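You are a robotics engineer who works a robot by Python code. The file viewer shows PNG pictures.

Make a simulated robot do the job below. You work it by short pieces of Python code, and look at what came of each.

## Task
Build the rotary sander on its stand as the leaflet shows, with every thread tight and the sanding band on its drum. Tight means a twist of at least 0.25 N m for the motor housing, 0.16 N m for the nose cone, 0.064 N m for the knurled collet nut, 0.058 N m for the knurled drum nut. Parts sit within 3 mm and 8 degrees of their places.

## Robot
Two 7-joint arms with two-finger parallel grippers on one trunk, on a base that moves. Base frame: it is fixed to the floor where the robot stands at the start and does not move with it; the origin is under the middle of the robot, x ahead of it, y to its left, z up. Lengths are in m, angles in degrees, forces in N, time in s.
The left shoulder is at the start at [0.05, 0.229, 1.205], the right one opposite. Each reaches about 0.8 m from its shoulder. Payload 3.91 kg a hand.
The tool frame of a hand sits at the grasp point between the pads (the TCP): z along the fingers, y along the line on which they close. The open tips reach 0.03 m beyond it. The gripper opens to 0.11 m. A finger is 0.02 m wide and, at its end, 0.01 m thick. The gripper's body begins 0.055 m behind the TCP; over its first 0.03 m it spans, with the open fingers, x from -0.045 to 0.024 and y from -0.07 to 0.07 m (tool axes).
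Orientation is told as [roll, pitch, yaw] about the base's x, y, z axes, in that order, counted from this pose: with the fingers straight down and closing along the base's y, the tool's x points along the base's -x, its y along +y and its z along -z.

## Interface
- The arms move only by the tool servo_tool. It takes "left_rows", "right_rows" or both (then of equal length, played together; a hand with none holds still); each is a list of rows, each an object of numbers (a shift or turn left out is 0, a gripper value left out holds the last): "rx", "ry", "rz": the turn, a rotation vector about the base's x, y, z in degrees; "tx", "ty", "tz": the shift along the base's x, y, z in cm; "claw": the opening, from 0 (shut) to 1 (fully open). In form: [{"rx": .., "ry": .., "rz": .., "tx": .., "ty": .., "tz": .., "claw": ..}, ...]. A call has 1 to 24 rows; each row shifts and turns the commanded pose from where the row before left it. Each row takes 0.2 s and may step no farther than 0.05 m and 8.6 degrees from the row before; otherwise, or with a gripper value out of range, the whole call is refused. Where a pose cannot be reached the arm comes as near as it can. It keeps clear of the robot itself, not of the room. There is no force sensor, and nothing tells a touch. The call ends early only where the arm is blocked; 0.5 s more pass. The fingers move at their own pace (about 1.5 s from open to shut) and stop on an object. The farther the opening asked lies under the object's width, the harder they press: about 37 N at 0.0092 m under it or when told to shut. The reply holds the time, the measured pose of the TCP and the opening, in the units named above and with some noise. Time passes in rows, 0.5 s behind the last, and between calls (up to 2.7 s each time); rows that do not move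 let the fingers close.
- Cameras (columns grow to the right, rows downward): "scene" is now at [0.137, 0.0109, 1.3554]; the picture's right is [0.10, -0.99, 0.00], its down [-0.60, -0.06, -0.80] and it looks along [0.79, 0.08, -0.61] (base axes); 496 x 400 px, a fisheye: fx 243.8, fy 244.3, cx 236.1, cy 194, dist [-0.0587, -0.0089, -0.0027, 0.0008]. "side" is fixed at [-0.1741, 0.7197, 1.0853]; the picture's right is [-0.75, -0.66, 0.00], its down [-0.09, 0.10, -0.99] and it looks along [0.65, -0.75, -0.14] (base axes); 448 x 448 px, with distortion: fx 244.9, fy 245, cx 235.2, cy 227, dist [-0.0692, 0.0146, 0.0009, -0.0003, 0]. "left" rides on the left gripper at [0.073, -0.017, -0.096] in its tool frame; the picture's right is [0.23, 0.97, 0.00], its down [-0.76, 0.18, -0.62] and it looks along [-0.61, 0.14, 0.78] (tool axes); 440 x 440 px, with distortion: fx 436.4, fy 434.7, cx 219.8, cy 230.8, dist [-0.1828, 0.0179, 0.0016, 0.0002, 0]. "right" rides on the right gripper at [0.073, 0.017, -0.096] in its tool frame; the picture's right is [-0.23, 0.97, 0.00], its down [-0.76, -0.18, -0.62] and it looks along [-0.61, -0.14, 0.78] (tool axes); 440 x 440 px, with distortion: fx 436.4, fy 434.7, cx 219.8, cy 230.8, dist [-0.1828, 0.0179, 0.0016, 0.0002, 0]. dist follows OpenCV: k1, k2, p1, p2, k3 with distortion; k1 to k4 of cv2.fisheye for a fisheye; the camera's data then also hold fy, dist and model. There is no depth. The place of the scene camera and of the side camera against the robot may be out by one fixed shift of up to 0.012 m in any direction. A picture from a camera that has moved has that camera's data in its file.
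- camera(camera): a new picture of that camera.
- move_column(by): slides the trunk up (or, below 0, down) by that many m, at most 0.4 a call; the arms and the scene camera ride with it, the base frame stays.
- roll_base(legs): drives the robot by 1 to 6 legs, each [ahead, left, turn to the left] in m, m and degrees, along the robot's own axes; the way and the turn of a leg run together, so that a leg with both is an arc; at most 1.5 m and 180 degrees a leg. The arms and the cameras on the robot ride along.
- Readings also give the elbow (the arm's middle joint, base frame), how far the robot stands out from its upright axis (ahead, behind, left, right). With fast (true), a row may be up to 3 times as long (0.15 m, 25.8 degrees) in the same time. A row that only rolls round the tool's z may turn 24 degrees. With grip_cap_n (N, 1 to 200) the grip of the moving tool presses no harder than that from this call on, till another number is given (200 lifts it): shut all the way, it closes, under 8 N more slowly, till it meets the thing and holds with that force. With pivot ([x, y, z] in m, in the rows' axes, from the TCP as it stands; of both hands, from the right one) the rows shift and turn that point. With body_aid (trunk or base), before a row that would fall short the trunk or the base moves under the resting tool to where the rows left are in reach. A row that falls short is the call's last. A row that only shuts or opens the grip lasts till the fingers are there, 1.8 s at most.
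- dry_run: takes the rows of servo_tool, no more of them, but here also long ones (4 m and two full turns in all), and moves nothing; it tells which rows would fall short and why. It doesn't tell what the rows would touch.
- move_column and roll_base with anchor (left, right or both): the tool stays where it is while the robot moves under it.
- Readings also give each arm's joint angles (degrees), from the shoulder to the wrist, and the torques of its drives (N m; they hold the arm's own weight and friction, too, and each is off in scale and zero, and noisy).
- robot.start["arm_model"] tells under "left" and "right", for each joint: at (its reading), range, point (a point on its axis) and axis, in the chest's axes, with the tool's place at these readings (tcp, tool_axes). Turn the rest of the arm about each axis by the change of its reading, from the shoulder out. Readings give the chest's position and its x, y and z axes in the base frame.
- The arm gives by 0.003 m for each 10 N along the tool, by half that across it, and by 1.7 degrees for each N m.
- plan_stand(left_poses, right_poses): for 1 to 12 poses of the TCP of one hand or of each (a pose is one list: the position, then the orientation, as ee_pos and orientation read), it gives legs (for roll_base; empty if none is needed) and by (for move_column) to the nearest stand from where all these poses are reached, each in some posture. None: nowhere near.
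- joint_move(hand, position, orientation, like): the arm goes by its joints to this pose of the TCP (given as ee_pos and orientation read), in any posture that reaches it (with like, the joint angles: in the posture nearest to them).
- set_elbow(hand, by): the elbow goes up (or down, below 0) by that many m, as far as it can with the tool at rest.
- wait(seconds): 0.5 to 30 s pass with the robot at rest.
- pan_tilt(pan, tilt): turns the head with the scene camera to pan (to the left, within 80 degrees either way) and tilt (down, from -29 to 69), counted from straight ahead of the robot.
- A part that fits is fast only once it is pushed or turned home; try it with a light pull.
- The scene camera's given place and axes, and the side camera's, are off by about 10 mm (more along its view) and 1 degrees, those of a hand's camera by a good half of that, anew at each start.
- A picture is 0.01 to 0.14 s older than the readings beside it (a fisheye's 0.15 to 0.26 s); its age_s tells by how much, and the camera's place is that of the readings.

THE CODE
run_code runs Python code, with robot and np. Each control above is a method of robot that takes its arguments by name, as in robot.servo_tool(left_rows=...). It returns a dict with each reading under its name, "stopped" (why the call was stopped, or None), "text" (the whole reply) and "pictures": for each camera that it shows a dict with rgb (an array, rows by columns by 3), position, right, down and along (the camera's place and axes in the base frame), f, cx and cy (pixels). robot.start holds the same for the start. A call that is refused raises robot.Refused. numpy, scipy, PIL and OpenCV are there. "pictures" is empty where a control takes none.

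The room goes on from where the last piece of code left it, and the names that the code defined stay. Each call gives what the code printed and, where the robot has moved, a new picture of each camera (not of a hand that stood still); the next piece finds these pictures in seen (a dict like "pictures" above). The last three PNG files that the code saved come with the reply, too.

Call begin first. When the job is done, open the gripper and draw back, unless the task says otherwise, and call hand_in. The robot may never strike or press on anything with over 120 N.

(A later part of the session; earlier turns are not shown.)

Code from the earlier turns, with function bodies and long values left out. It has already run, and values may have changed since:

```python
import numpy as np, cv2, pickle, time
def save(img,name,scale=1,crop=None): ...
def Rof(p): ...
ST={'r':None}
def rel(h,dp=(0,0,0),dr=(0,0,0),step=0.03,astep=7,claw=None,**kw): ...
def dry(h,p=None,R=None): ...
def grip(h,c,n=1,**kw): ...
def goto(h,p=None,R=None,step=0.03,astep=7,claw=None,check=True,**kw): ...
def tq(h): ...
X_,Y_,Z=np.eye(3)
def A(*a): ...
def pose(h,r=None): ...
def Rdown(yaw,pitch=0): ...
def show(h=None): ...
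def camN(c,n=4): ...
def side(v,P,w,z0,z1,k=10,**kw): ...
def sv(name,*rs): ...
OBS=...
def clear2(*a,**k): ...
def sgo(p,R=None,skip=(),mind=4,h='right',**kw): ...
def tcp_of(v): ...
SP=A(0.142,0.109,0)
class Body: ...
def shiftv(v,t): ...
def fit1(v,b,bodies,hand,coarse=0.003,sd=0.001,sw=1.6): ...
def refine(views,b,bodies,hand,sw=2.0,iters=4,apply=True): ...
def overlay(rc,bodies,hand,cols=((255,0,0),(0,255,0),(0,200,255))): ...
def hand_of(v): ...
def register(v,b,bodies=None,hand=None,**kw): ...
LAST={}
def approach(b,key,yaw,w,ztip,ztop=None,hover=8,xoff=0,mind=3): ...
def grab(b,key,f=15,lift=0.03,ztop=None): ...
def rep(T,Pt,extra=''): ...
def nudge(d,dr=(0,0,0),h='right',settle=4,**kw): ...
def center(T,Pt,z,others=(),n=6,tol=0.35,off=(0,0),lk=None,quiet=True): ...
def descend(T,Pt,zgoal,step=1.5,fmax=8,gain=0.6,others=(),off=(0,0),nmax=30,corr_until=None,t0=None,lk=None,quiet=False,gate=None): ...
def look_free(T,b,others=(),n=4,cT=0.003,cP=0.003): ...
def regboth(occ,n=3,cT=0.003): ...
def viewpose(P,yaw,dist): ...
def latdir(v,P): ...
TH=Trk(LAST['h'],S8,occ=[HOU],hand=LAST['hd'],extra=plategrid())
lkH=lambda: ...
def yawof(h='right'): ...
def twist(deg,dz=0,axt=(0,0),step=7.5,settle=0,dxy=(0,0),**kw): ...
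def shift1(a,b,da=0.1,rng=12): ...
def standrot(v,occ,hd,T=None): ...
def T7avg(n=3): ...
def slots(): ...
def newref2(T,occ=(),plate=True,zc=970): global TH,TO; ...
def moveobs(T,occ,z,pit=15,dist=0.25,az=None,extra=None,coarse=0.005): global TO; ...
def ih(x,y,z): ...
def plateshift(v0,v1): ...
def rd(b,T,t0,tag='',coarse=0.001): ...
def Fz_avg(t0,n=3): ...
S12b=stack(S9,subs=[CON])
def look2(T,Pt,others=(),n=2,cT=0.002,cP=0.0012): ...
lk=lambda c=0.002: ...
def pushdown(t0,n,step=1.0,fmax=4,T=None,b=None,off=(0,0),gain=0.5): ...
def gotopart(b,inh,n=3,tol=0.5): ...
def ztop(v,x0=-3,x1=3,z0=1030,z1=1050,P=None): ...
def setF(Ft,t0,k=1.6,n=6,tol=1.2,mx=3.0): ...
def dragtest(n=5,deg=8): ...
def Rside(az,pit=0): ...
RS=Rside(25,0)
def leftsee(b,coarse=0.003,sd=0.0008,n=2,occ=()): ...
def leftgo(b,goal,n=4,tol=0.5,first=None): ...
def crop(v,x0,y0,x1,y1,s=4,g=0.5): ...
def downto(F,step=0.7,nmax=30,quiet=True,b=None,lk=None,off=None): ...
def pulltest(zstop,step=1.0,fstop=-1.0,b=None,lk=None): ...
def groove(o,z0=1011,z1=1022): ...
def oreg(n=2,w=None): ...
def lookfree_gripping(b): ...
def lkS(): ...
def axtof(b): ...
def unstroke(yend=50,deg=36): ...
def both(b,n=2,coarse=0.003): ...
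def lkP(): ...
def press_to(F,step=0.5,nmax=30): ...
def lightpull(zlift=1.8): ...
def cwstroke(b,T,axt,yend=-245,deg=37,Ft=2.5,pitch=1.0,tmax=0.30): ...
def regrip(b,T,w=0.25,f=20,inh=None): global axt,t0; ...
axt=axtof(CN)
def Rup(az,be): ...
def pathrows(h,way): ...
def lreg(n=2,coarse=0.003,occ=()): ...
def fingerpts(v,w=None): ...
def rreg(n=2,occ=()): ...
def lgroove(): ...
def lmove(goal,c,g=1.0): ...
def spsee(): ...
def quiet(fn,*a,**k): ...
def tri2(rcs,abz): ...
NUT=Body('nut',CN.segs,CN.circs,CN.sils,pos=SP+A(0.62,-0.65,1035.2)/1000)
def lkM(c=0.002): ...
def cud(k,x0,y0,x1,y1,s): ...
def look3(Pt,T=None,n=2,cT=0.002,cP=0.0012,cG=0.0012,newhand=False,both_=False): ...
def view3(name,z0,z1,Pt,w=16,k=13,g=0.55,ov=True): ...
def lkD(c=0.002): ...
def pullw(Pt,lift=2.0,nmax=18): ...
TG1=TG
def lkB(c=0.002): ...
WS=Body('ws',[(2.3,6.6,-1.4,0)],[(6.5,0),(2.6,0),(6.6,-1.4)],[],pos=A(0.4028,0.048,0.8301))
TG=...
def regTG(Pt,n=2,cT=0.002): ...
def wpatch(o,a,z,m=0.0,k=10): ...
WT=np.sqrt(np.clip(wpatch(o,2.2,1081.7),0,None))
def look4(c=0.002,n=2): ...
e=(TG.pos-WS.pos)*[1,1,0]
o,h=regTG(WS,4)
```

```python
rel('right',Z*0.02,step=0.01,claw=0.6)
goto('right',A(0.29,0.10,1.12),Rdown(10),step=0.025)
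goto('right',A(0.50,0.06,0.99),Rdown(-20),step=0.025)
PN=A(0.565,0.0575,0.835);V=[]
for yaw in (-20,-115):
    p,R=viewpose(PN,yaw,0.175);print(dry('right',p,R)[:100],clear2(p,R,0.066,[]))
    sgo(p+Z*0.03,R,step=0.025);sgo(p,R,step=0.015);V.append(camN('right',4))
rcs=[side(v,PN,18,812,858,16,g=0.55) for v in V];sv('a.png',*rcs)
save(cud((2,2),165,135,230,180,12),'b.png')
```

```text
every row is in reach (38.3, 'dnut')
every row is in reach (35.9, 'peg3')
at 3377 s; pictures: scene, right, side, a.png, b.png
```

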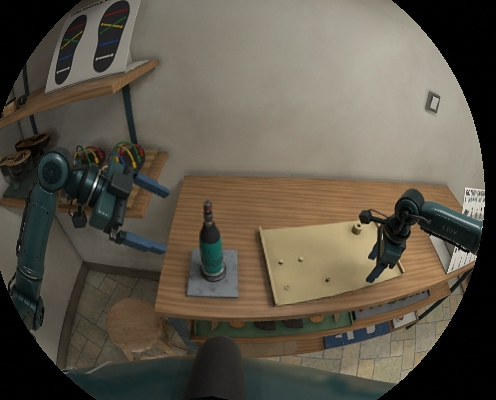

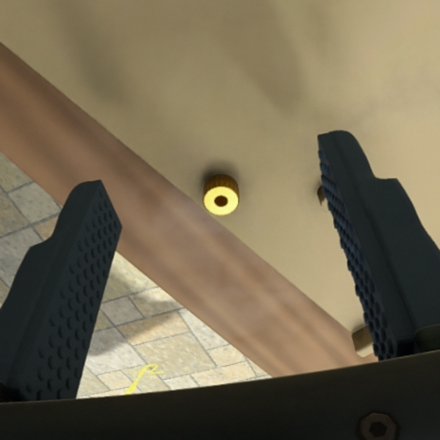

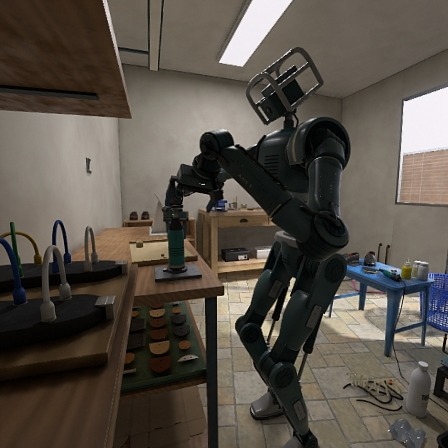

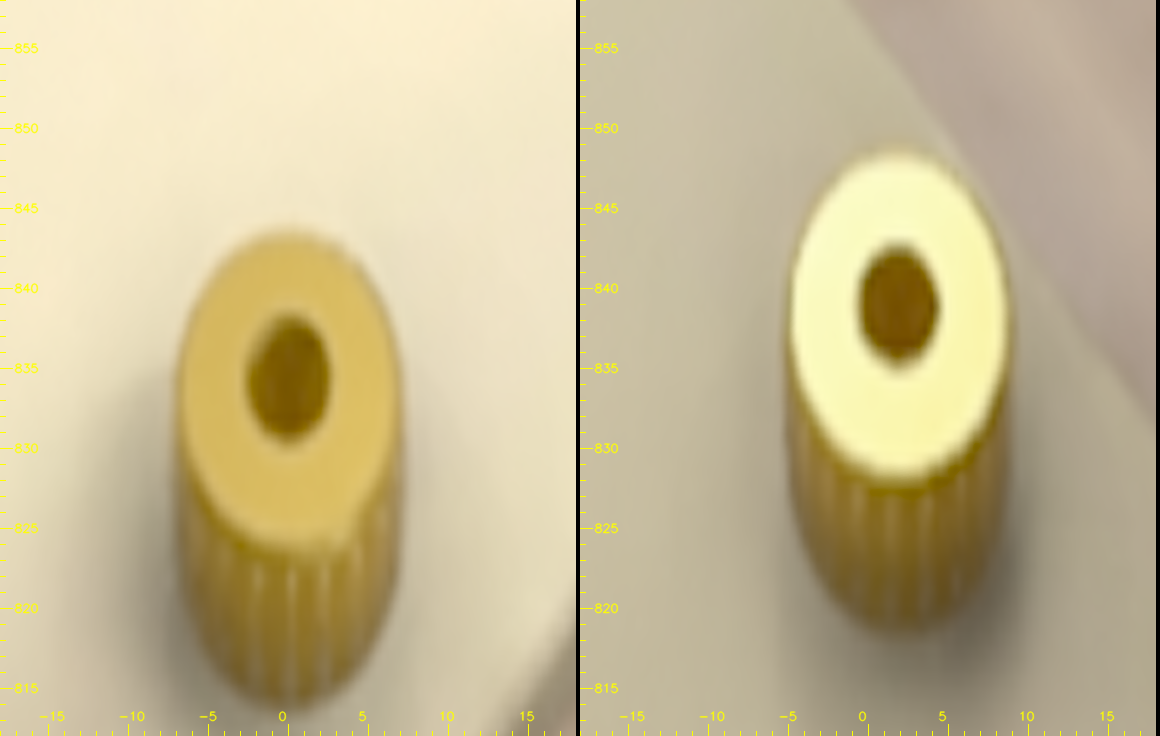

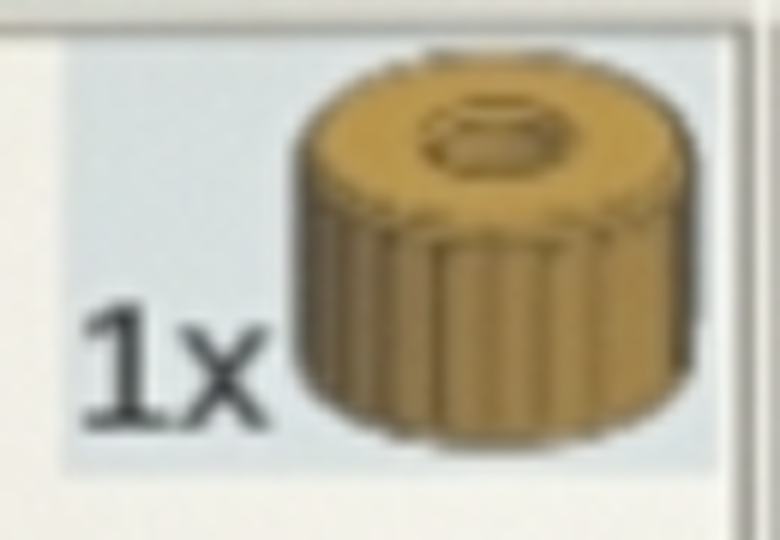

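```python
Xt,r=tri2(rcs,[(0.1,834.4),(1.95,838.8)]);print(Xt*1000,r)
DN=Body('dn',[(2.1,7.1,-9.2,0)],[(6.8,0),(2.55,0),(7.05,-9.1)],[(7.1,-8.3,-1.2)],pos=A(Xt[0],Xt[1],0.8379))
VV=[register(v,DN,[DN],hand_of(v),coarse=0.003,sd=0.0003) for v in V];print([v['reg'] for v in VV])
refine(VV,DN,[DN],None,sw=1.3)
sv('a.png',*[overlay(side(v,DN.pos,12,812,852,16,g=0.55),[DN],None) for v in VV])
OBS['dnut']=[(DN.pos[0],DN.pos[1],0.008,0.838)]
for yaw in (-20,-40,-60,-80): print(yaw,clear2(A(DN.pos[0],DN.pos[1],0.862),Rdown(yaw),0.024,['dnut']))
rel('right',Z*0.02)
approach(DN,'dnut',-40,24,837.9-5.8)
grab(DN,'dnut',f=20)
```

```text
[564.0205  55.5736 837.8916] [0.26, 0.26]
[(array([-0.17,  0.18, -0.14]), 0.31, 0.53), (array([0.42, 0.  , 0.04]), 0.23, 0.68)]
dn circs [[6.67, -0.14], [2.53, -0.14], [7.07, -8.79]] sils [[7.13, -8.3, -1.2]] q [np.float64(0.77), np.float64(0.84), np.float64(0.81), np.float64(0.77)]
-20 (28.2, 'peg3')
-40 (32.3, 'peg3')
-60 (27.5, 'peg3')
-80 (20.3, 'peg3')
hover [  0.8   1.7 -39.4] 0.44
low [-0.1  0.8 -1.4] 0.5
low [ 0.2  0.3 -0.5] 0.5
width 0.0125
in tool [-0.85  0.01 25.27] 0.44
width 0.0125
at 3384 s; pictures: scene, right, side, a.png, pk.png
```

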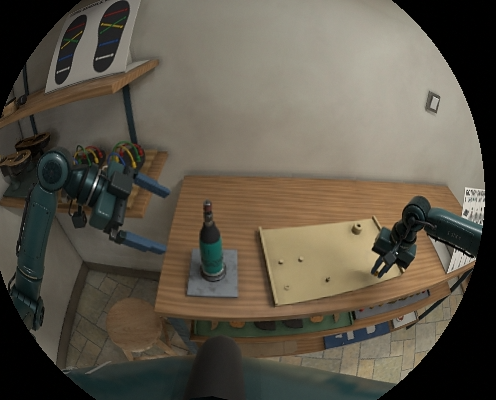

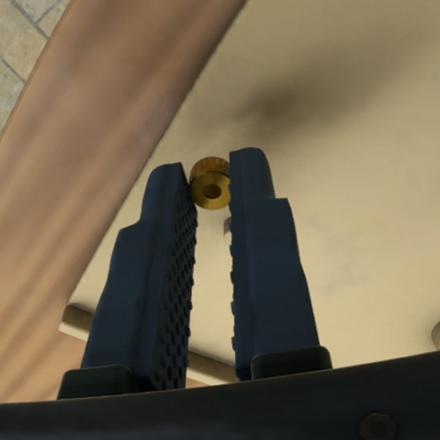

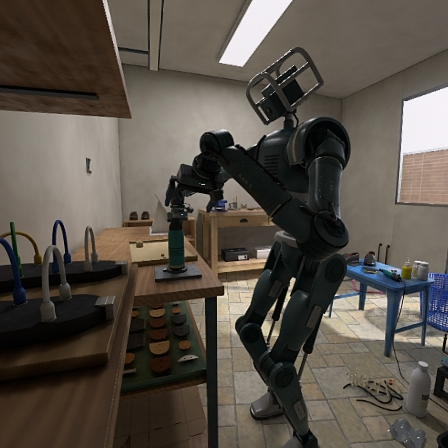

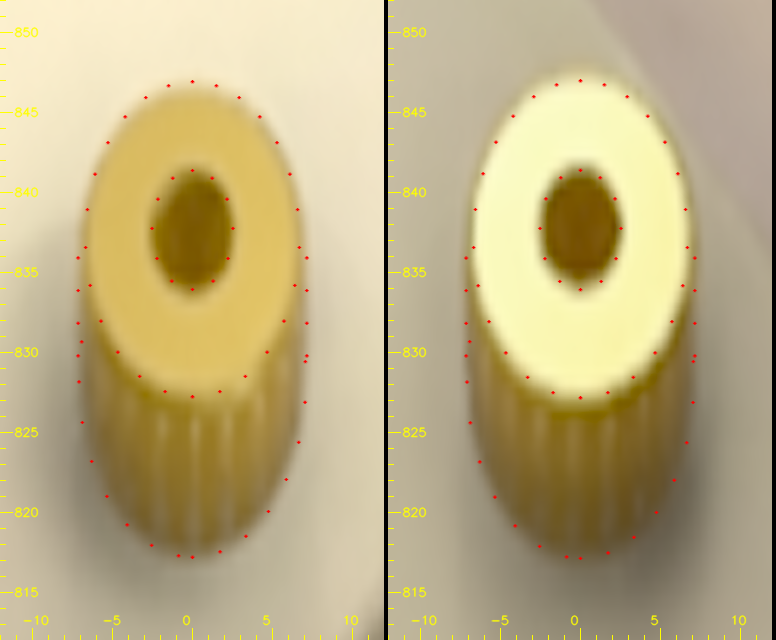

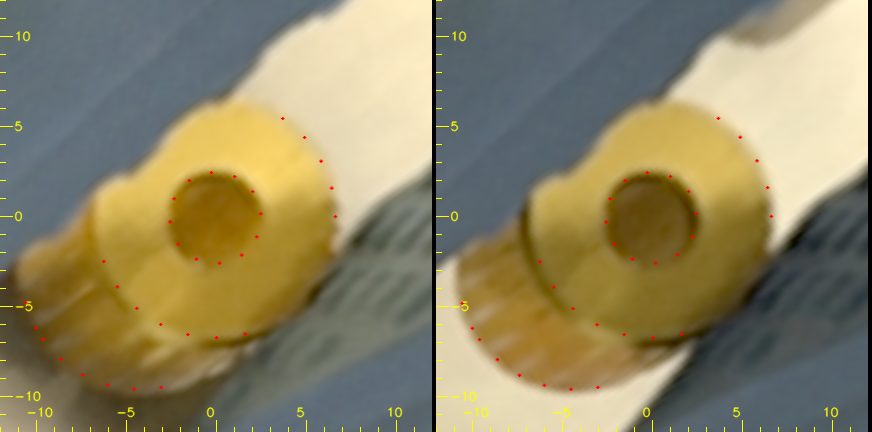

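```python
rel('right',Z*0.08,step=0.02)
goto('right',A(0.42,0.07,1.05),Rdown(-10),step=0.025)
goto('right',A(0.26,0.10,1.14),Rdown(30),step=0.025)
goto('right',A(0.1405,0.111,1.13),Rdown(50),step=0.02)
goto('right',A(0.1405,0.111,1.111),Rdown(50),step=0.005)
TG=Body('tg4',TG1.segs+[(0,7.45,1045.1,1057.6),(0,6.6,1057.8,1059.6)],[(8.47,1018.44),(7.64,1034.9),(7.7,1043.5),(1.4,1068.0)],[(8.55,1019.2,1032),(1.35,1036,1042.5),(1.75,1060.3,1067.3)],pos=SP+A(0.0001,-0.0006,0))
look3(DN,n=4,cT=0.004,cP=0.002,newhand=True);rep(TG,DN,str(LAST['sh']))
look3(DN,n=4,cT=0.002,cP=0.001,newhand=True);rep(TG,DN,str(LAST['sh']))
view3('a.png',1035,1095,DN,k=15)
```

```text
d=(-1.38,-0.06) z=1088.04 res=0.47 q=[0.73, 0.37, 0.76, 0.26] reg=0.84,0.97 sl=(0.8,-0.6,2.2) [[-0.03  0.11 -0.18]
 [ 0.1  -0.5  -0.26]]
d=(-1.50,+0.24) z=1088.14 res=0.17 q=[0.65, 0.37, 0.76, 0.24] reg=0.84,0.97 sl=(0.2,-0.3,-0.1) [[-0.04  0.13 -0.2 ]
 [ 0.41 -1.14 -0.53]]
at 3393 s; pictures: scene, right, side, a.png
```

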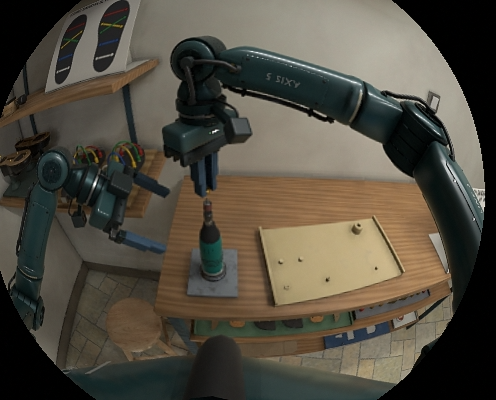

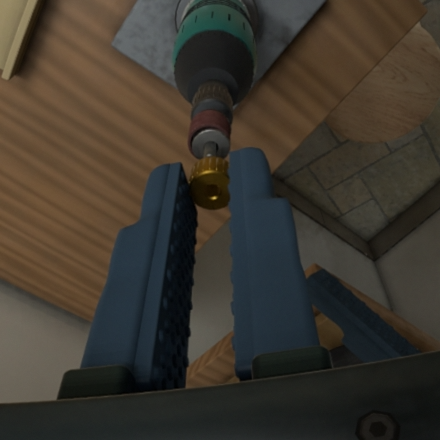

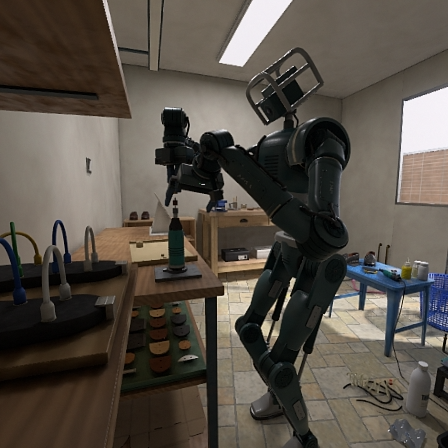

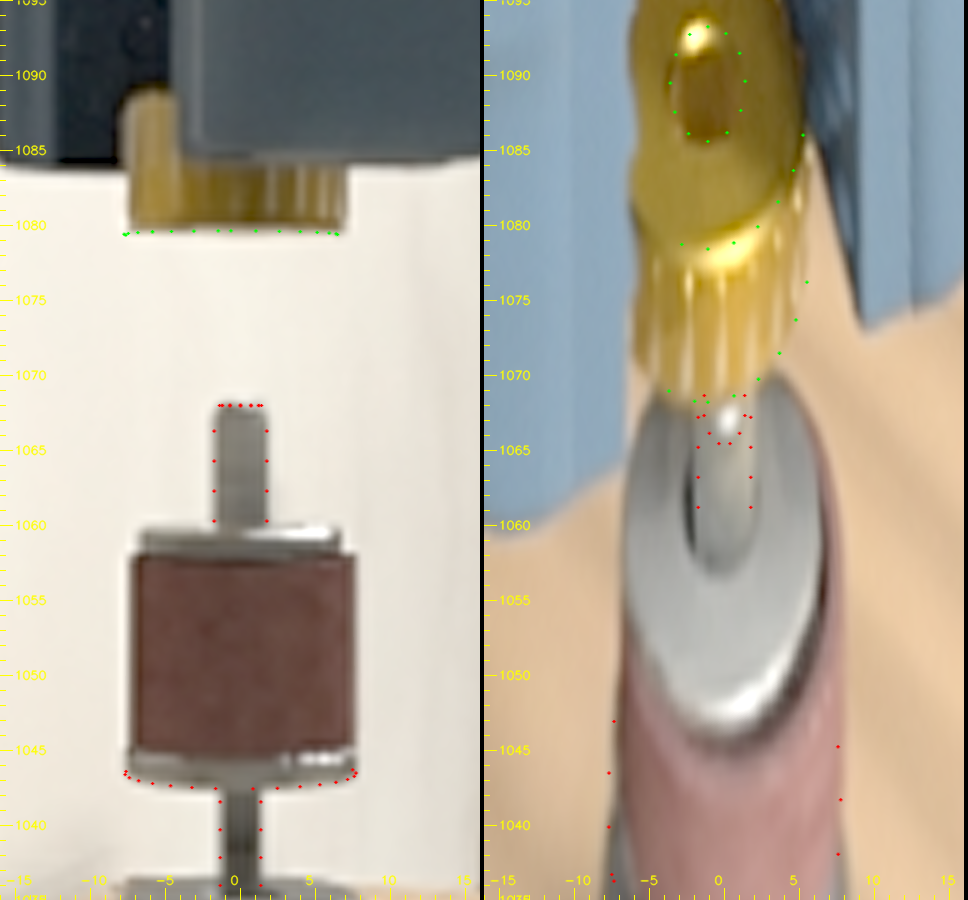

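```python
DN.circs=np.array([(6.67,-0.14),(2.53,-0.14),(7.05,-8.85)]);DN.sils=np.array([(7.15,-8.3,-5.2)])
def look5(Pt,n=2,cT=0.002,cP=0.0012,newhand=False):
    o,h=regboth([Pt,TG],n=n,cT=cT);bodies=[S12b,TG,Pt];hd=LAST['hd']
    t1,rms,q1,H=fit1(o,TG,bodies,hd,coarse=0.0012,sd=0.0002);o=shiftv(o,-t1)
    t2,rms,q2,H=fit1(h,TG,bodies,hd,coarse=0.0,sd=0.0002);lh=latdir(h,SP);lh=A(lh[0],lh[1],0);t2=lh*(t2@lh);h=shiftv(h,-t2)
    hd=hand_of(h);Pt.pos=h['position']+Rof(h)@Pt.inhand
    c=Pt.pos+Z*np.mean(np.r_[Pt.circs[:,1],Pt.sils[:,1:].ravel()])/1000;th=np.zeros(3);qh=0
    if newhand: th,rms,qh,H=fit1(h,Pt,bodies,hd,coarse=cP,sd=0.0003)
    t,rms,q,H=fit1(o,Pt,bodies,hd,coarse=cP,sd=0.0003)
    if not np.isfinite(rms) or q<0.12: t=np.zeros(3);q=0
    a=c-h['position'];a/=np.linalg.norm(a);b=c-o['position'];b/=np.linalg.norm(b);vv=np.cross(a,lh)
    Ma=np.outer(lh,lh)+0.2*np.outer(vv,vv)+0.01*np.outer(a,a);Mb=(np.eye(3)-np.outer(b,b))*2
    D=np.linalg.solve(Ma+Mb,Mb@t+Ma@th);Pt.pos=Pt.pos+D;Pt.slip=D*1000;Pt.res=round(float(vv@(D-th))*1000,2);Pt.q=[round(q,2),round(qh,2),round(q1,2),round(q2,2)]
    if newhand: Pt.inhand=Rof(h).T@(Pt.pos-vv*(vv@(D-th))-h['position'])
    LAST.update(o=o,h=h,hd=hd,bodies=bodies,sh=np.round(np.array([t1,t2])*1000,2))
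look5(DN,n=4,newhand=True);rep(TG,DN)
def lkN(c=0.002): look5(DN,n=2,cT=c)
center(TG,DN,1078.8,tol=0.4,lk=lkN)
view3('b.png',1040,1085,DN,k=18,w=14)
why=descend(TG,DN,1066,step=0.9,fmax=2.0,gain=0.4,lk=lkN,gate=(1076,1078.3,0.55),nmax=30,corr_until=1074.5);t0=LAST['t0']
print(LAST['sh']);view3('a.png',1040,1085,DN,k=18,w=14)
```

```text
d=(-1.38,-0.23) z=1088.18 res=-1.04 q=[0.79, 0.36, 0.76, 0.29] reg=0.84,0.97 sl=(-0.4,0.6,0.5) 
d=(-0.14,-0.36) z=1077.67 res=-0.75 q=[0.77, 0, 0.74, 0.29] reg=0.88,0.97 sl=(-0.5,0.9,-0.3) centred in 2
d=(+0.26,-0.01) z=1077.03 res=-0.38 q=[0.77, 0, 0.69, 0.32] reg=0.86,0.97 sl=(-0.4,0.7,-0.5) F=[-0. -0. -0.] lag=0.3
d=(+0.30,-0.00) z=1076.94 res=-0.47 q=[0.71, 0, 0.71, 0.31] reg=0.86,0.97 sl=(-0.4,0.7,-0.3) F=[ 0.6 -0.3 -0.6] lag=1.0
d=(+0.48,+0.01) z=1075.81 res=-0.72 q=[0.79, 0, 0.75, 0.33] reg=0.87,0.97 sl=(-0.6,1.0,-0.4) F=[-0.1  1.2 -0.7] lag=0.7
d=(+0.37,-0.01) z=1074.80 res=-0.74 q=[0.79, 0, 0.75, 0.34] reg=0.85,0.97 sl=(-0.6,1.0,-0.5) F=[-0.2  0.6 -0.9] lag=0.5
d=(+0.36,-0.34) z=1073.37 res=-0.73 q=[0.72, 0, 0.73, 0.33] reg=0.87,0.97 sl=(-0.9,1.4,-1.2) F=[ 0.1  0.4 -0.6] lag=0.0
d=(+0.43,-1.11) z=1072.40 res=0.9 q=[0.62, 0, 0.76, 0.32] reg=0.85,0.97 sl=(0.4,-0.7,-0.4) F=[-0.9  0.9 -0.6] lag=0.0
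d=(+0.48,-0.80) z=1071.33 res=1.0 q=[0.63, 0, 0.74, 0.23] reg=0.89,0.96 sl=(0.5,-0.9,-0.3) F=[ 1.8  0.1 -0.6] lag=0.0
d=(+0.48,-0.86) z=1071.35 res=1.12 q=[0.62, 0, 0.73, 0.24] reg=0.87,0.96 sl=(0.5,-0.9,-0.5) F=[-0.1  0.8 -0.4] lag=0.9
d=(+0.31,-0.68) z=1071.33 res=0.79 q=[0.64, 0, 0.74, 0.21] reg=0.9,0.96 sl=(0.3,-0.6,-0.5) F=[-0.2  0.6  1.7] lag=1.7
d=(+0.41,-0.43) z=1071.20 res=0.26 q=[0.7, 0, 0.76, 0.33] reg=0.85,0.95 sl=(-0.1,0.1,-0.6) F=[-0.3  1.2  3.2] lag=2.3
contact
[[-0.19  0.73 -0.12]
 [ 0.25  0.17  0.  ]]
at 3406 s; pictures: scene, right, side, b.png, a.png
```

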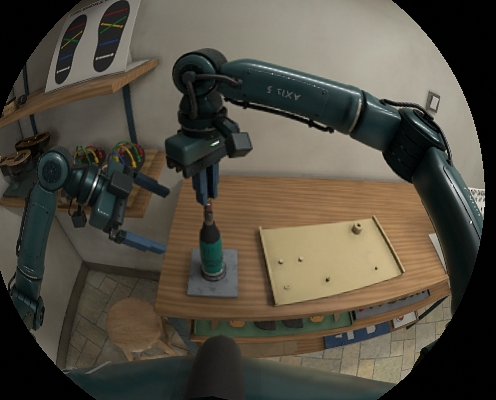

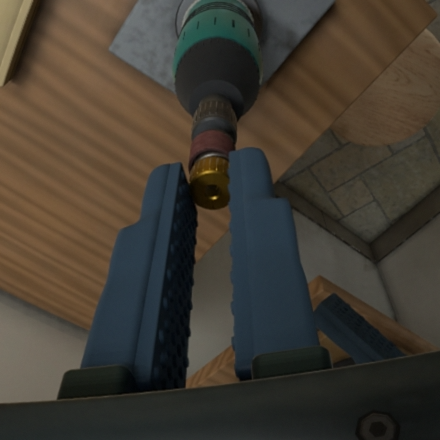

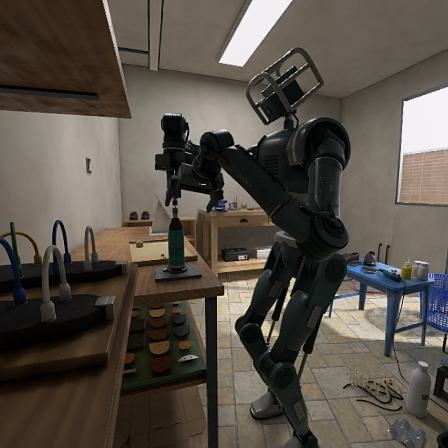

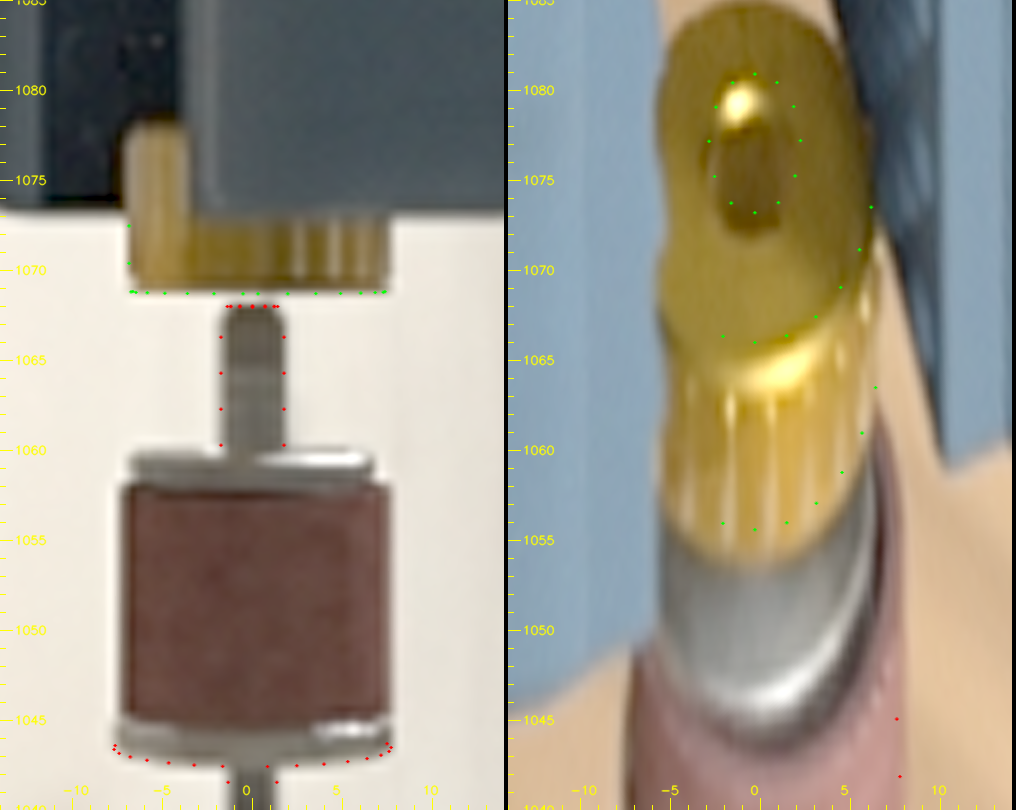

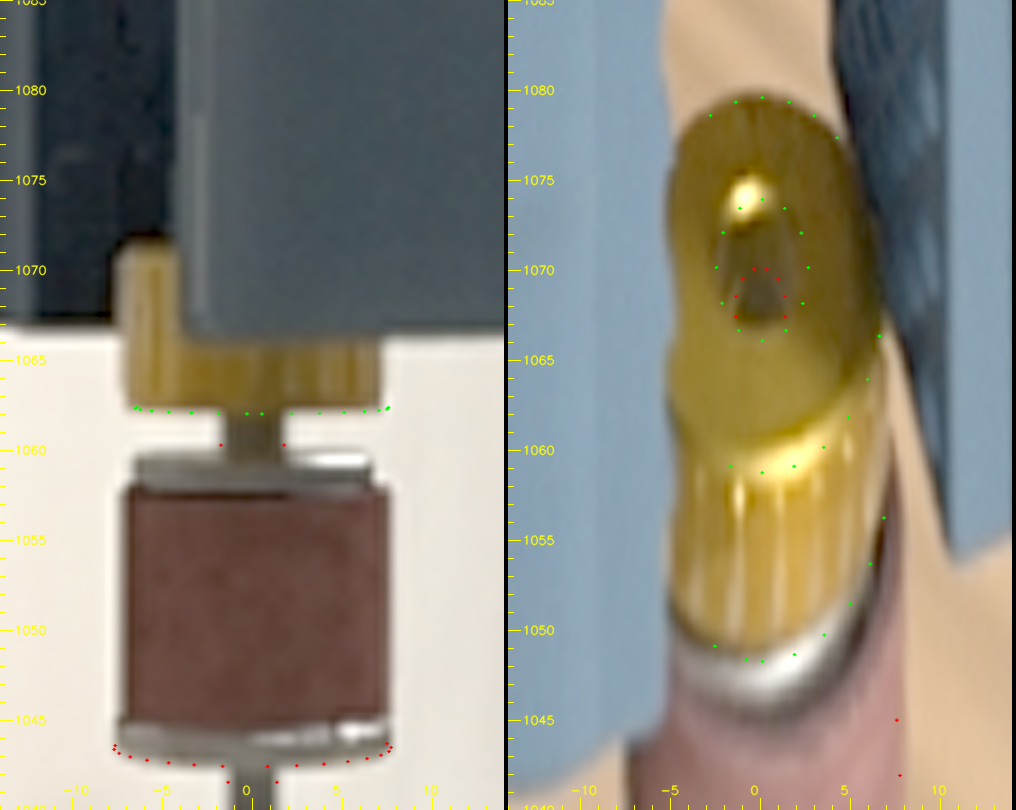

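```python
DN.ax=A(0.0001,-0.0003,0)
def znut():
    o=oreg(2);hd=(*pose('right'),ST['r']['right_gripper_width']);bodies=[S12b,TG,DN]
    t1,rms,q1,H=fit1(o,TG,bodies,hd,coarse=0.0015,sd=0.0002);o=shiftv(o,-t1);LAST['o']=o
    rc=side(o,TG.pos,3.5,1059,1066,20,grid=0,auto=False);DN.pos[:2]=TG.pos[:2]
    t,rms,q,H=fit1(o,DN,bodies,hd,coarse=0.0008,sd=0.0002);DN.pos[2]+=t[2]
    return round(float(DN.pos[2]*1000),2),round(float(t1[2]*1000),2)
def cw2(yend=-245,deg=37,Ft=2.5,pitch=0.8,tmax=0.30):
    out=[];n=0
    while yawof()>yend+3:
        d=min(deg,yawof()-yend);f=Fz_avg(t0,1)
        r=twist(d,dz=pitch*d/360+np.clip(Ft-f[2],-3,3)*0.2,axt=axt,step=9);n+=d;T7=r['right_joint torques'][6]
        out.append((int(yawof()),T7,round(float(f[2]),1))+znut())
        if T7>tmax: break
    print(out);return n
axt=axtof(DN);print(axt,znut());tot=cw2()
sv('a.png',side(LAST['o'],TG.pos,14,1040,1085,18))
```

```text
[0.6352 0.0853] (1071.28, -0.06)
[(13, 0.17, 3.3, 1071.23, -0.02), (-24, 0.18, 3.2, 1071.08, 0.05), (-61, 0.2, 1.5, 1070.87, 0.13), (-98, 0.18, 3.7, 1070.88, 0.05), (-135, 0.19, 3.2, 1070.87, -0.03), (-172, 0.19, 2.1, 1070.72, -0.05), (-209, 0.2, 3.6, 1070.72, -0.08), (-245, 0.19, 1.6, 1070.77, -0.17)]
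at 3419 s; pictures: scene, right, side, a.png
```

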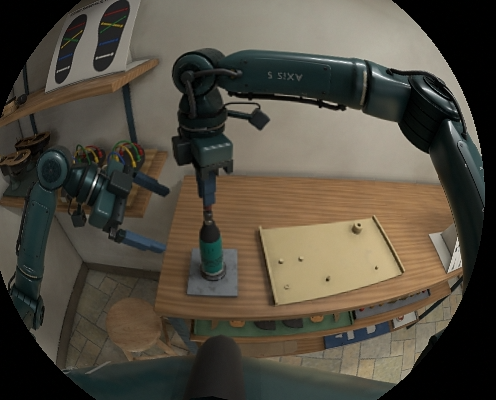

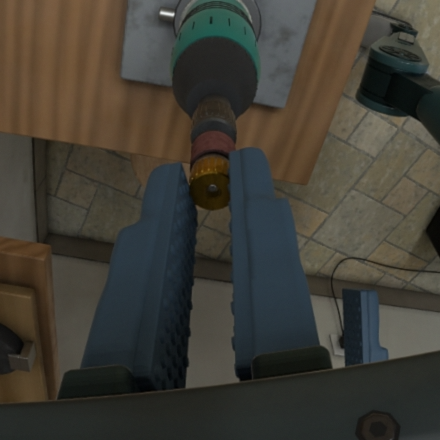

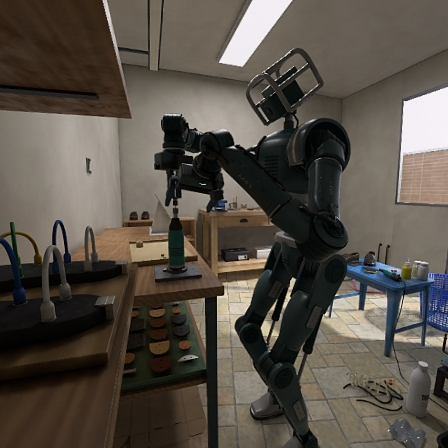

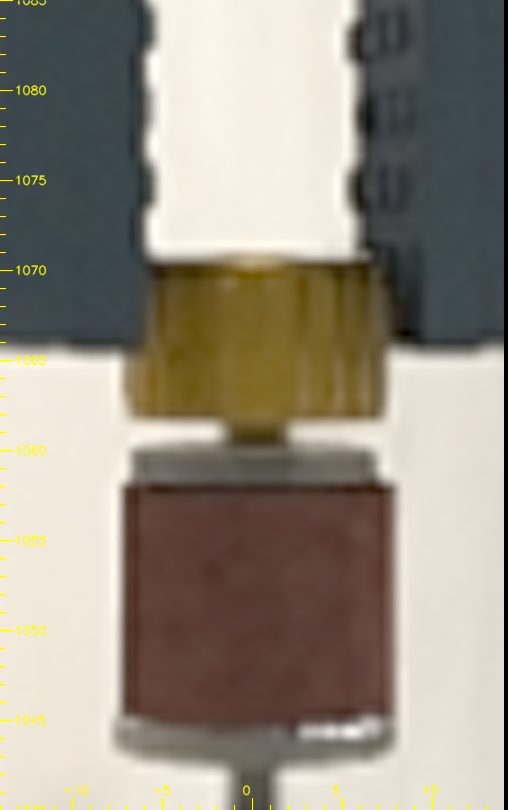

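```python
def regripN(f=20,zin=24.3,yaw=50):
    global t0,axt
    setF(0,t0);grip('right',0.22);twist(-(yaw-yawof()),axt=axt,step=20)
    z=DN.pos[2];DN.pos[:2]=TG.pos[:2]
    for i in range(3):
        tgt=DN.pos.copy();h=camN('right',2);h=shiftv(h,(h['tcp'][0]-tcp_of(h)[0])/2+LAST.get('hb',0));h=TH.reg(h,[TG,DN],hand_of(h),coarse=0.003)
        t,rms,q,H=fit1(h,DN,[S12b,TG,DN],hand_of(h),coarse=0.0012,sd=0.0002);X=DN.pos+t;d=X-h['position'];X=X+d*(z-X[2])/d[2]
        p,R=tcp_of(h);e=X-(p+R@A(0,0,zin/1000))
        if np.abs(e).max()<0.0007 or i==2: break
        nudge(e*0.8)
    t0=tq('right');grip('right',0.0,grip_cap_n=f);axt=(R.T@(X-p))[:2]*[1000,0]
    print('e',np.round(e*1000,1),'w',ST['r']['right_gripper_width'],np.round(Fz_avg(t0,1),1),znut())
for k in range(3):
    regripN();tot+=cw2(Ft=3)
print(tot);sv('a.png',side(LAST['o'],TG.pos,14,1040,1085,18))
```

```text
e [-0.5  0.3 -0.2] w 0.0131 [-0.5  0.2 -0.2] (1070.54, -0.06)
[(13, 0.18, -0.2, 1070.45, -0.03), (-23, 0.19, 0.3, 1070.39, -0.05), (-61, 0.2, 1.6, 1070.18, 0.06), (-97, 0.18, 1.7, 1070.15, 0.02), (-134, 0.19, 1.8, 1070.07, 0.03), (-171, 0.18, 3.6, 1070.01, 0.02), (-208, 0.22, 3.2, 1069.97, -0.03), (-245, 0.17, 1.9, 1069.69, -0.01)]
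e [ 0.4 -0.3 -0.4] w 0.013 [-0.   0.2  0.6] (1070.12, -0.1)
[(12, 0.18, 0.4, 1069.75, -0.11), (-24, 0.19, 0.5, 1069.67, -0.04), (-61, 0.19, 2.4, 1069.68, -0.08), (-98, 0.18, 2.9, 1069.63, -0.11), (-135, 0.2, 2.0, 1069.48, -0.06), (-172, 0.19, 2.6, 1068.55, -0.1), (-209, 0.18, 0.1, 1069.26, -0.08), (-245, 0.18, 2.5, 1069.31, -0.15)]
e [ 0.1  0.2 -0.6] w 0.0133 [0.2 0.  0.2] (1068.51, -0.11)
[(12, 0.21, 0.3, 1068.76, -0.09), (-24, 0.19, 3.8, 1068.73, 0.05), (-61, 0.14, 2.1, 1066.71, -0.09), (-98, 0.18, -0.2, 1065.98, -0.03), (-135, 0.18, -0.3, 1066.21, -0.04), (-172, 0.13, -0.6, 1065.89, -0.08), (-209, 0.18, -0.5, 1065.31, -0.1), (-245, 0.2, 0.1, 1065.6, -0.12)]
1179.4
at 3484 s; pictures: scene, right, side, a.png
```

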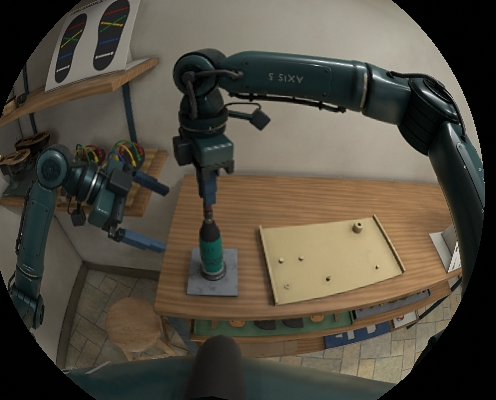

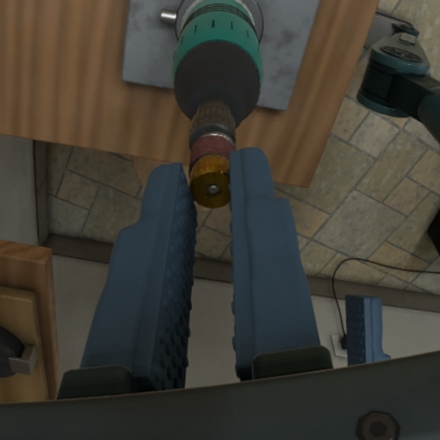

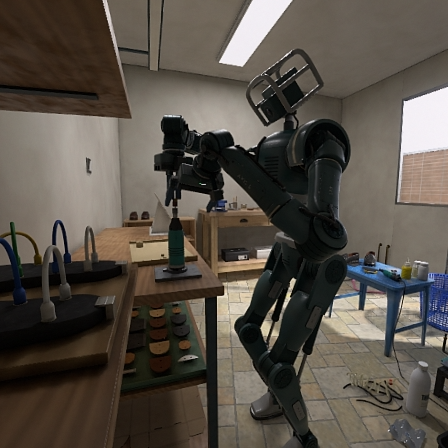

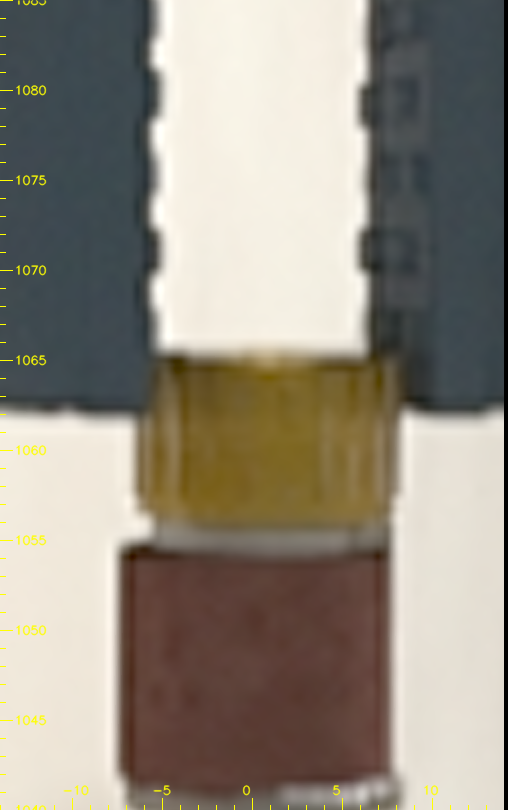

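```python
setF(0,t0);grip('right',0.22);twist(-(50-yawof()),axt=axt,step=20)
rel('right',Z*0.012,step=0.004)
o=oreg(4);a=side(o,SP,14,1000,1075,12)
MA=Body('ma',[(0,7.7,-1.6,0),(0,7.45,0,12.5),(0,6.6,12.6,14.5),(0,7.1,14.6,23.5)],[(7.7,-1.6),(7.44,12.4),(6.7,23.4),(2.53,23.4)],[(7.47,0.8,11.8),(7.13,15.3,22.6),(1.35,-6,-2.5)],pos=SP+A(0.0001,-0.0005,1.042))
look_free(S12b,MA,others=[NUT]);print((MA.pos-SP)*1000,groove(LAST['o'],1010,1017))
sv('a.png',a,overlay(side(LAST['o'],SP,14,1000,1075,12),[MA],LAST['hd']),overlay(side(LAST['h'],SP,14,1000,1075,12),[MA],LAST['hd']))
```

```text
d=(+0.32,+1.57) z=1041.88 res=0.1 q=[0.28, 0.5] reg=0.85,0.96 sl=(0.0,0.0,0.0) 
[   0.3156    1.5701 1041.8835] 1013.1
at 3489 s; pictures: scene, right, side, a.png
```

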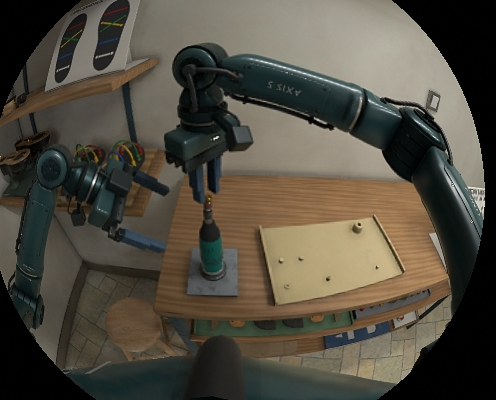

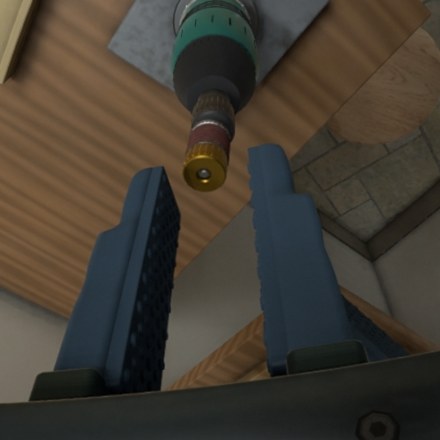

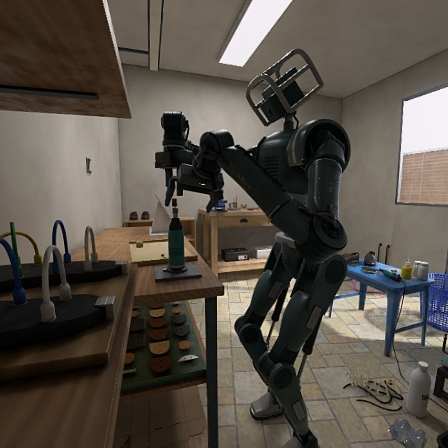

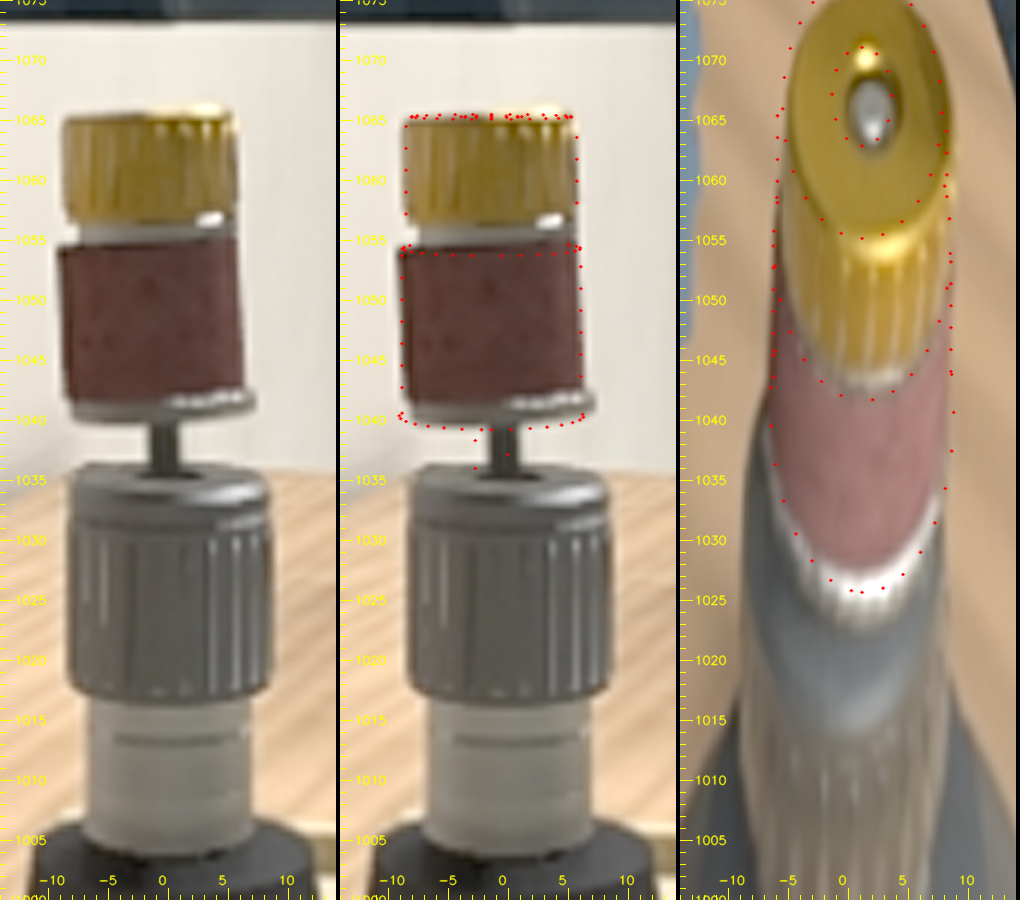

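```python
twist(146,step=15)
goto('right',A(0.1400,0.1112,1.100),Rdown(-96),step=0.005)
DN.pos=SP+A(0.0004,0.0022,1.0653)
def nutsee(z):
    h=camN('right',2);h=shiftv(h,(h['tcp'][0]-tcp_of(h)[0])/2);DNt=Body('t',DN.segs,[(6.67,-0.14),(2.53,-0.14)],[],pos=A(DN.pos[0],DN.pos[1],z))
    t,rms,q,H=fit1(h,DNt,[DNt],hand_of(h),coarse=0.004,sd=0.0002);X=DNt.pos+t;d=X-h['position'];X=X+d*(z-X[2])/d[2];p,R=tcp_of(h);LAST['h']=h;DN.pos=X
    print('nut in tool',np.round(R.T@(X-p)*1000,1),round(q,2));return R.T@(X-p)*1000
x=nutsee(1.0653);print(pose('right')[1][:,1])
sy=np.sign(pose('right')[1][1,1])
for i in range(3):
    e=x-A(0,2.6*sy,24.0)
    if i and np.abs(e).max()<0.7: break
    nudge(pose('right')[1]@e/1000*(1 if i==0 else .7));x=nutsee(1.0653)
t0=tq('right');grip('right',0.0,grip_cap_n=12);print(ST['r']['right_gripper_width'],Fz_avg(t0,2));grip('right',0.0,grip_cap_n=200);x=nutsee(1.0653)
for i in range(4):
    nudge(Z*0.001);print(np.round(Fz_avg(t0,1),1))
o=oreg(3);sv('a.png',side(o,SP,14,1015,1080,13))
```

```text
nut in tool [-2.9  2.6 35.8] 0.66
[0.1011 0.9949 0.007 ]
nut in tool [ 0.3  2.8 22.6] 0.64
nut in tool [-0.1  1.8 24.1] 0.62
nut in tool [-0.   1.8 24.1] 0.61
0.0138 [-0.3762  0.0111  0.0896]
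nut in tool [-0.7 -0.6 23.8] 0.58
[ 0.1 -0.2 -2.1]
[-0.1  0.1 -1.8]
[ 0.4 -0.6 -1.5]
[-0.6  0.4 -1.4]
at 3504 s; pictures: scene, right, side, a.png
```

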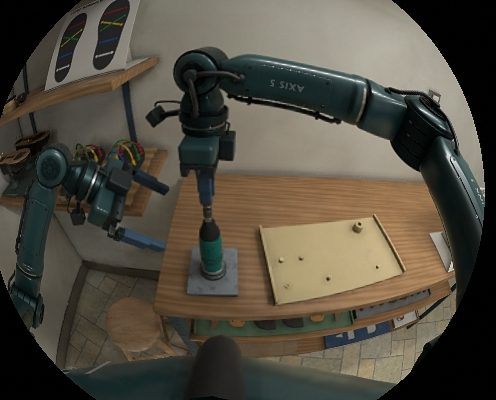

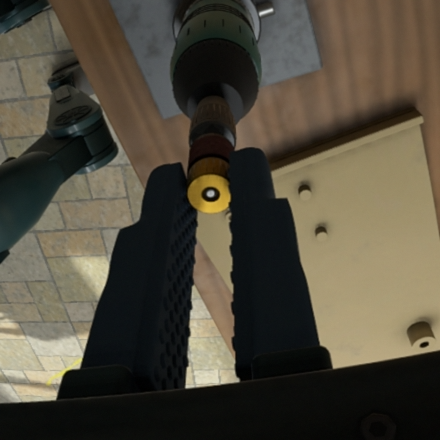

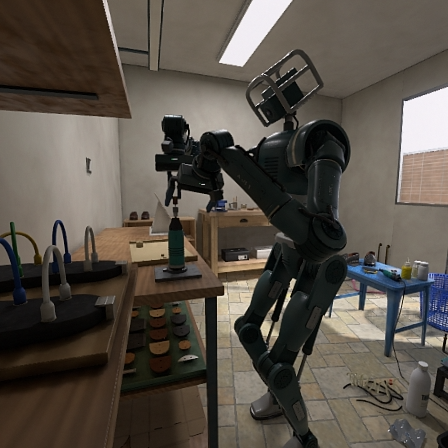

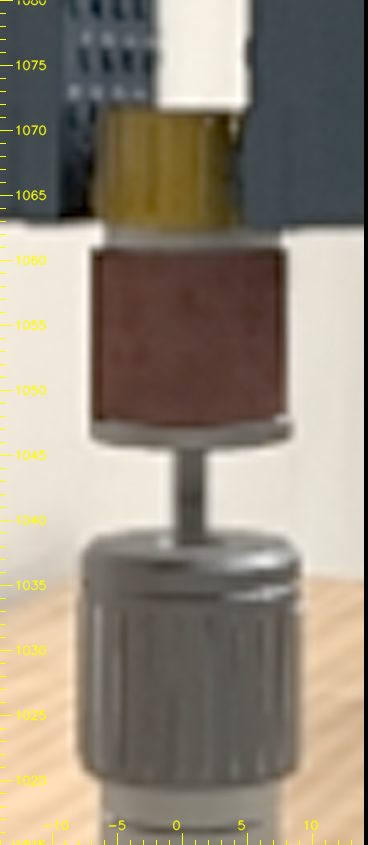

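```python
MA.pos=SP+A(0.0001,-0.0005,1.0481)
PP=MA.pos+Z*0.002
print(dry('left',PP-RS[:,2]*0.10,RS));print(dry('left',PP-RS[:,2]*0.02,RS))
goto('left',PP-RS[:,2]*0.10,RS,step=0.012,astep=5,claw=0.3)
goto('left',PP-RS[:,2]*0.06,RS,step=0.008);show()
MB=Body('mb',[(0,6.95,-39.1,-26.7),(0,8.5,-26.7,-9.9),(0,1.35,-9.9,-1.6),(0,7.7,-1.6,0),(0,7.45,0,12.5),(0,6.6,12.6,14.5),(0,7.1,14.6,23.5)],
   [(7.7,-1.6),(8.47,-26.66),(8.3,-10.5),(7.44,12.4),(6.67,23.4),(2.53,23.4)],[(7.47,0.8,11.8),(8.55,-25.8,-13),(1.35,-9,-2.5),(6.95,-38,-31)],pos=MA.pos)
both(MB,n=3,coarse=0.003);print(MB.pos,Fz_avg(t0,2))
def viewLR(name,b,z0=-35,z1=30,w=20,k=12):
    z=b.pos[2]*1000;sv(name,overlay(side(LAST['lo'],b.pos,w,z+z0,z+z1,k),[b],hand_of(LAST['lo'])),overlay(side(LAST['lh'],b.pos,w,z+z0,z+z1,k),[b],hand_of(LAST['lh'])))
viewLR('a.png',MB)
```

```text
every row is in reach
every row is in reach
left [  86.4   81.  1050.5] [  62.7  -89.6 -127.6] w 0.0327 q [  1  15  -2 123  86 -60 -52] el [-0.13 -0.26  0.91]
right [ 142.9  109.7 1093.1] [  0.4   0.3 -95.8] w 0.013 q [100   7 -89  83 -80  93  -8] el [0.43 0.02 1.26]
inL [ 0.6  2.4 60.4] inR [ 1.7  0.4 43.7] [0.52, 0.53] [0.48, 0.48]
[0.1407 0.1101 1.0493] [-0.2895  0.147  -1.7912]
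at 3508 s; pictures: scene, left, side, a.png
```

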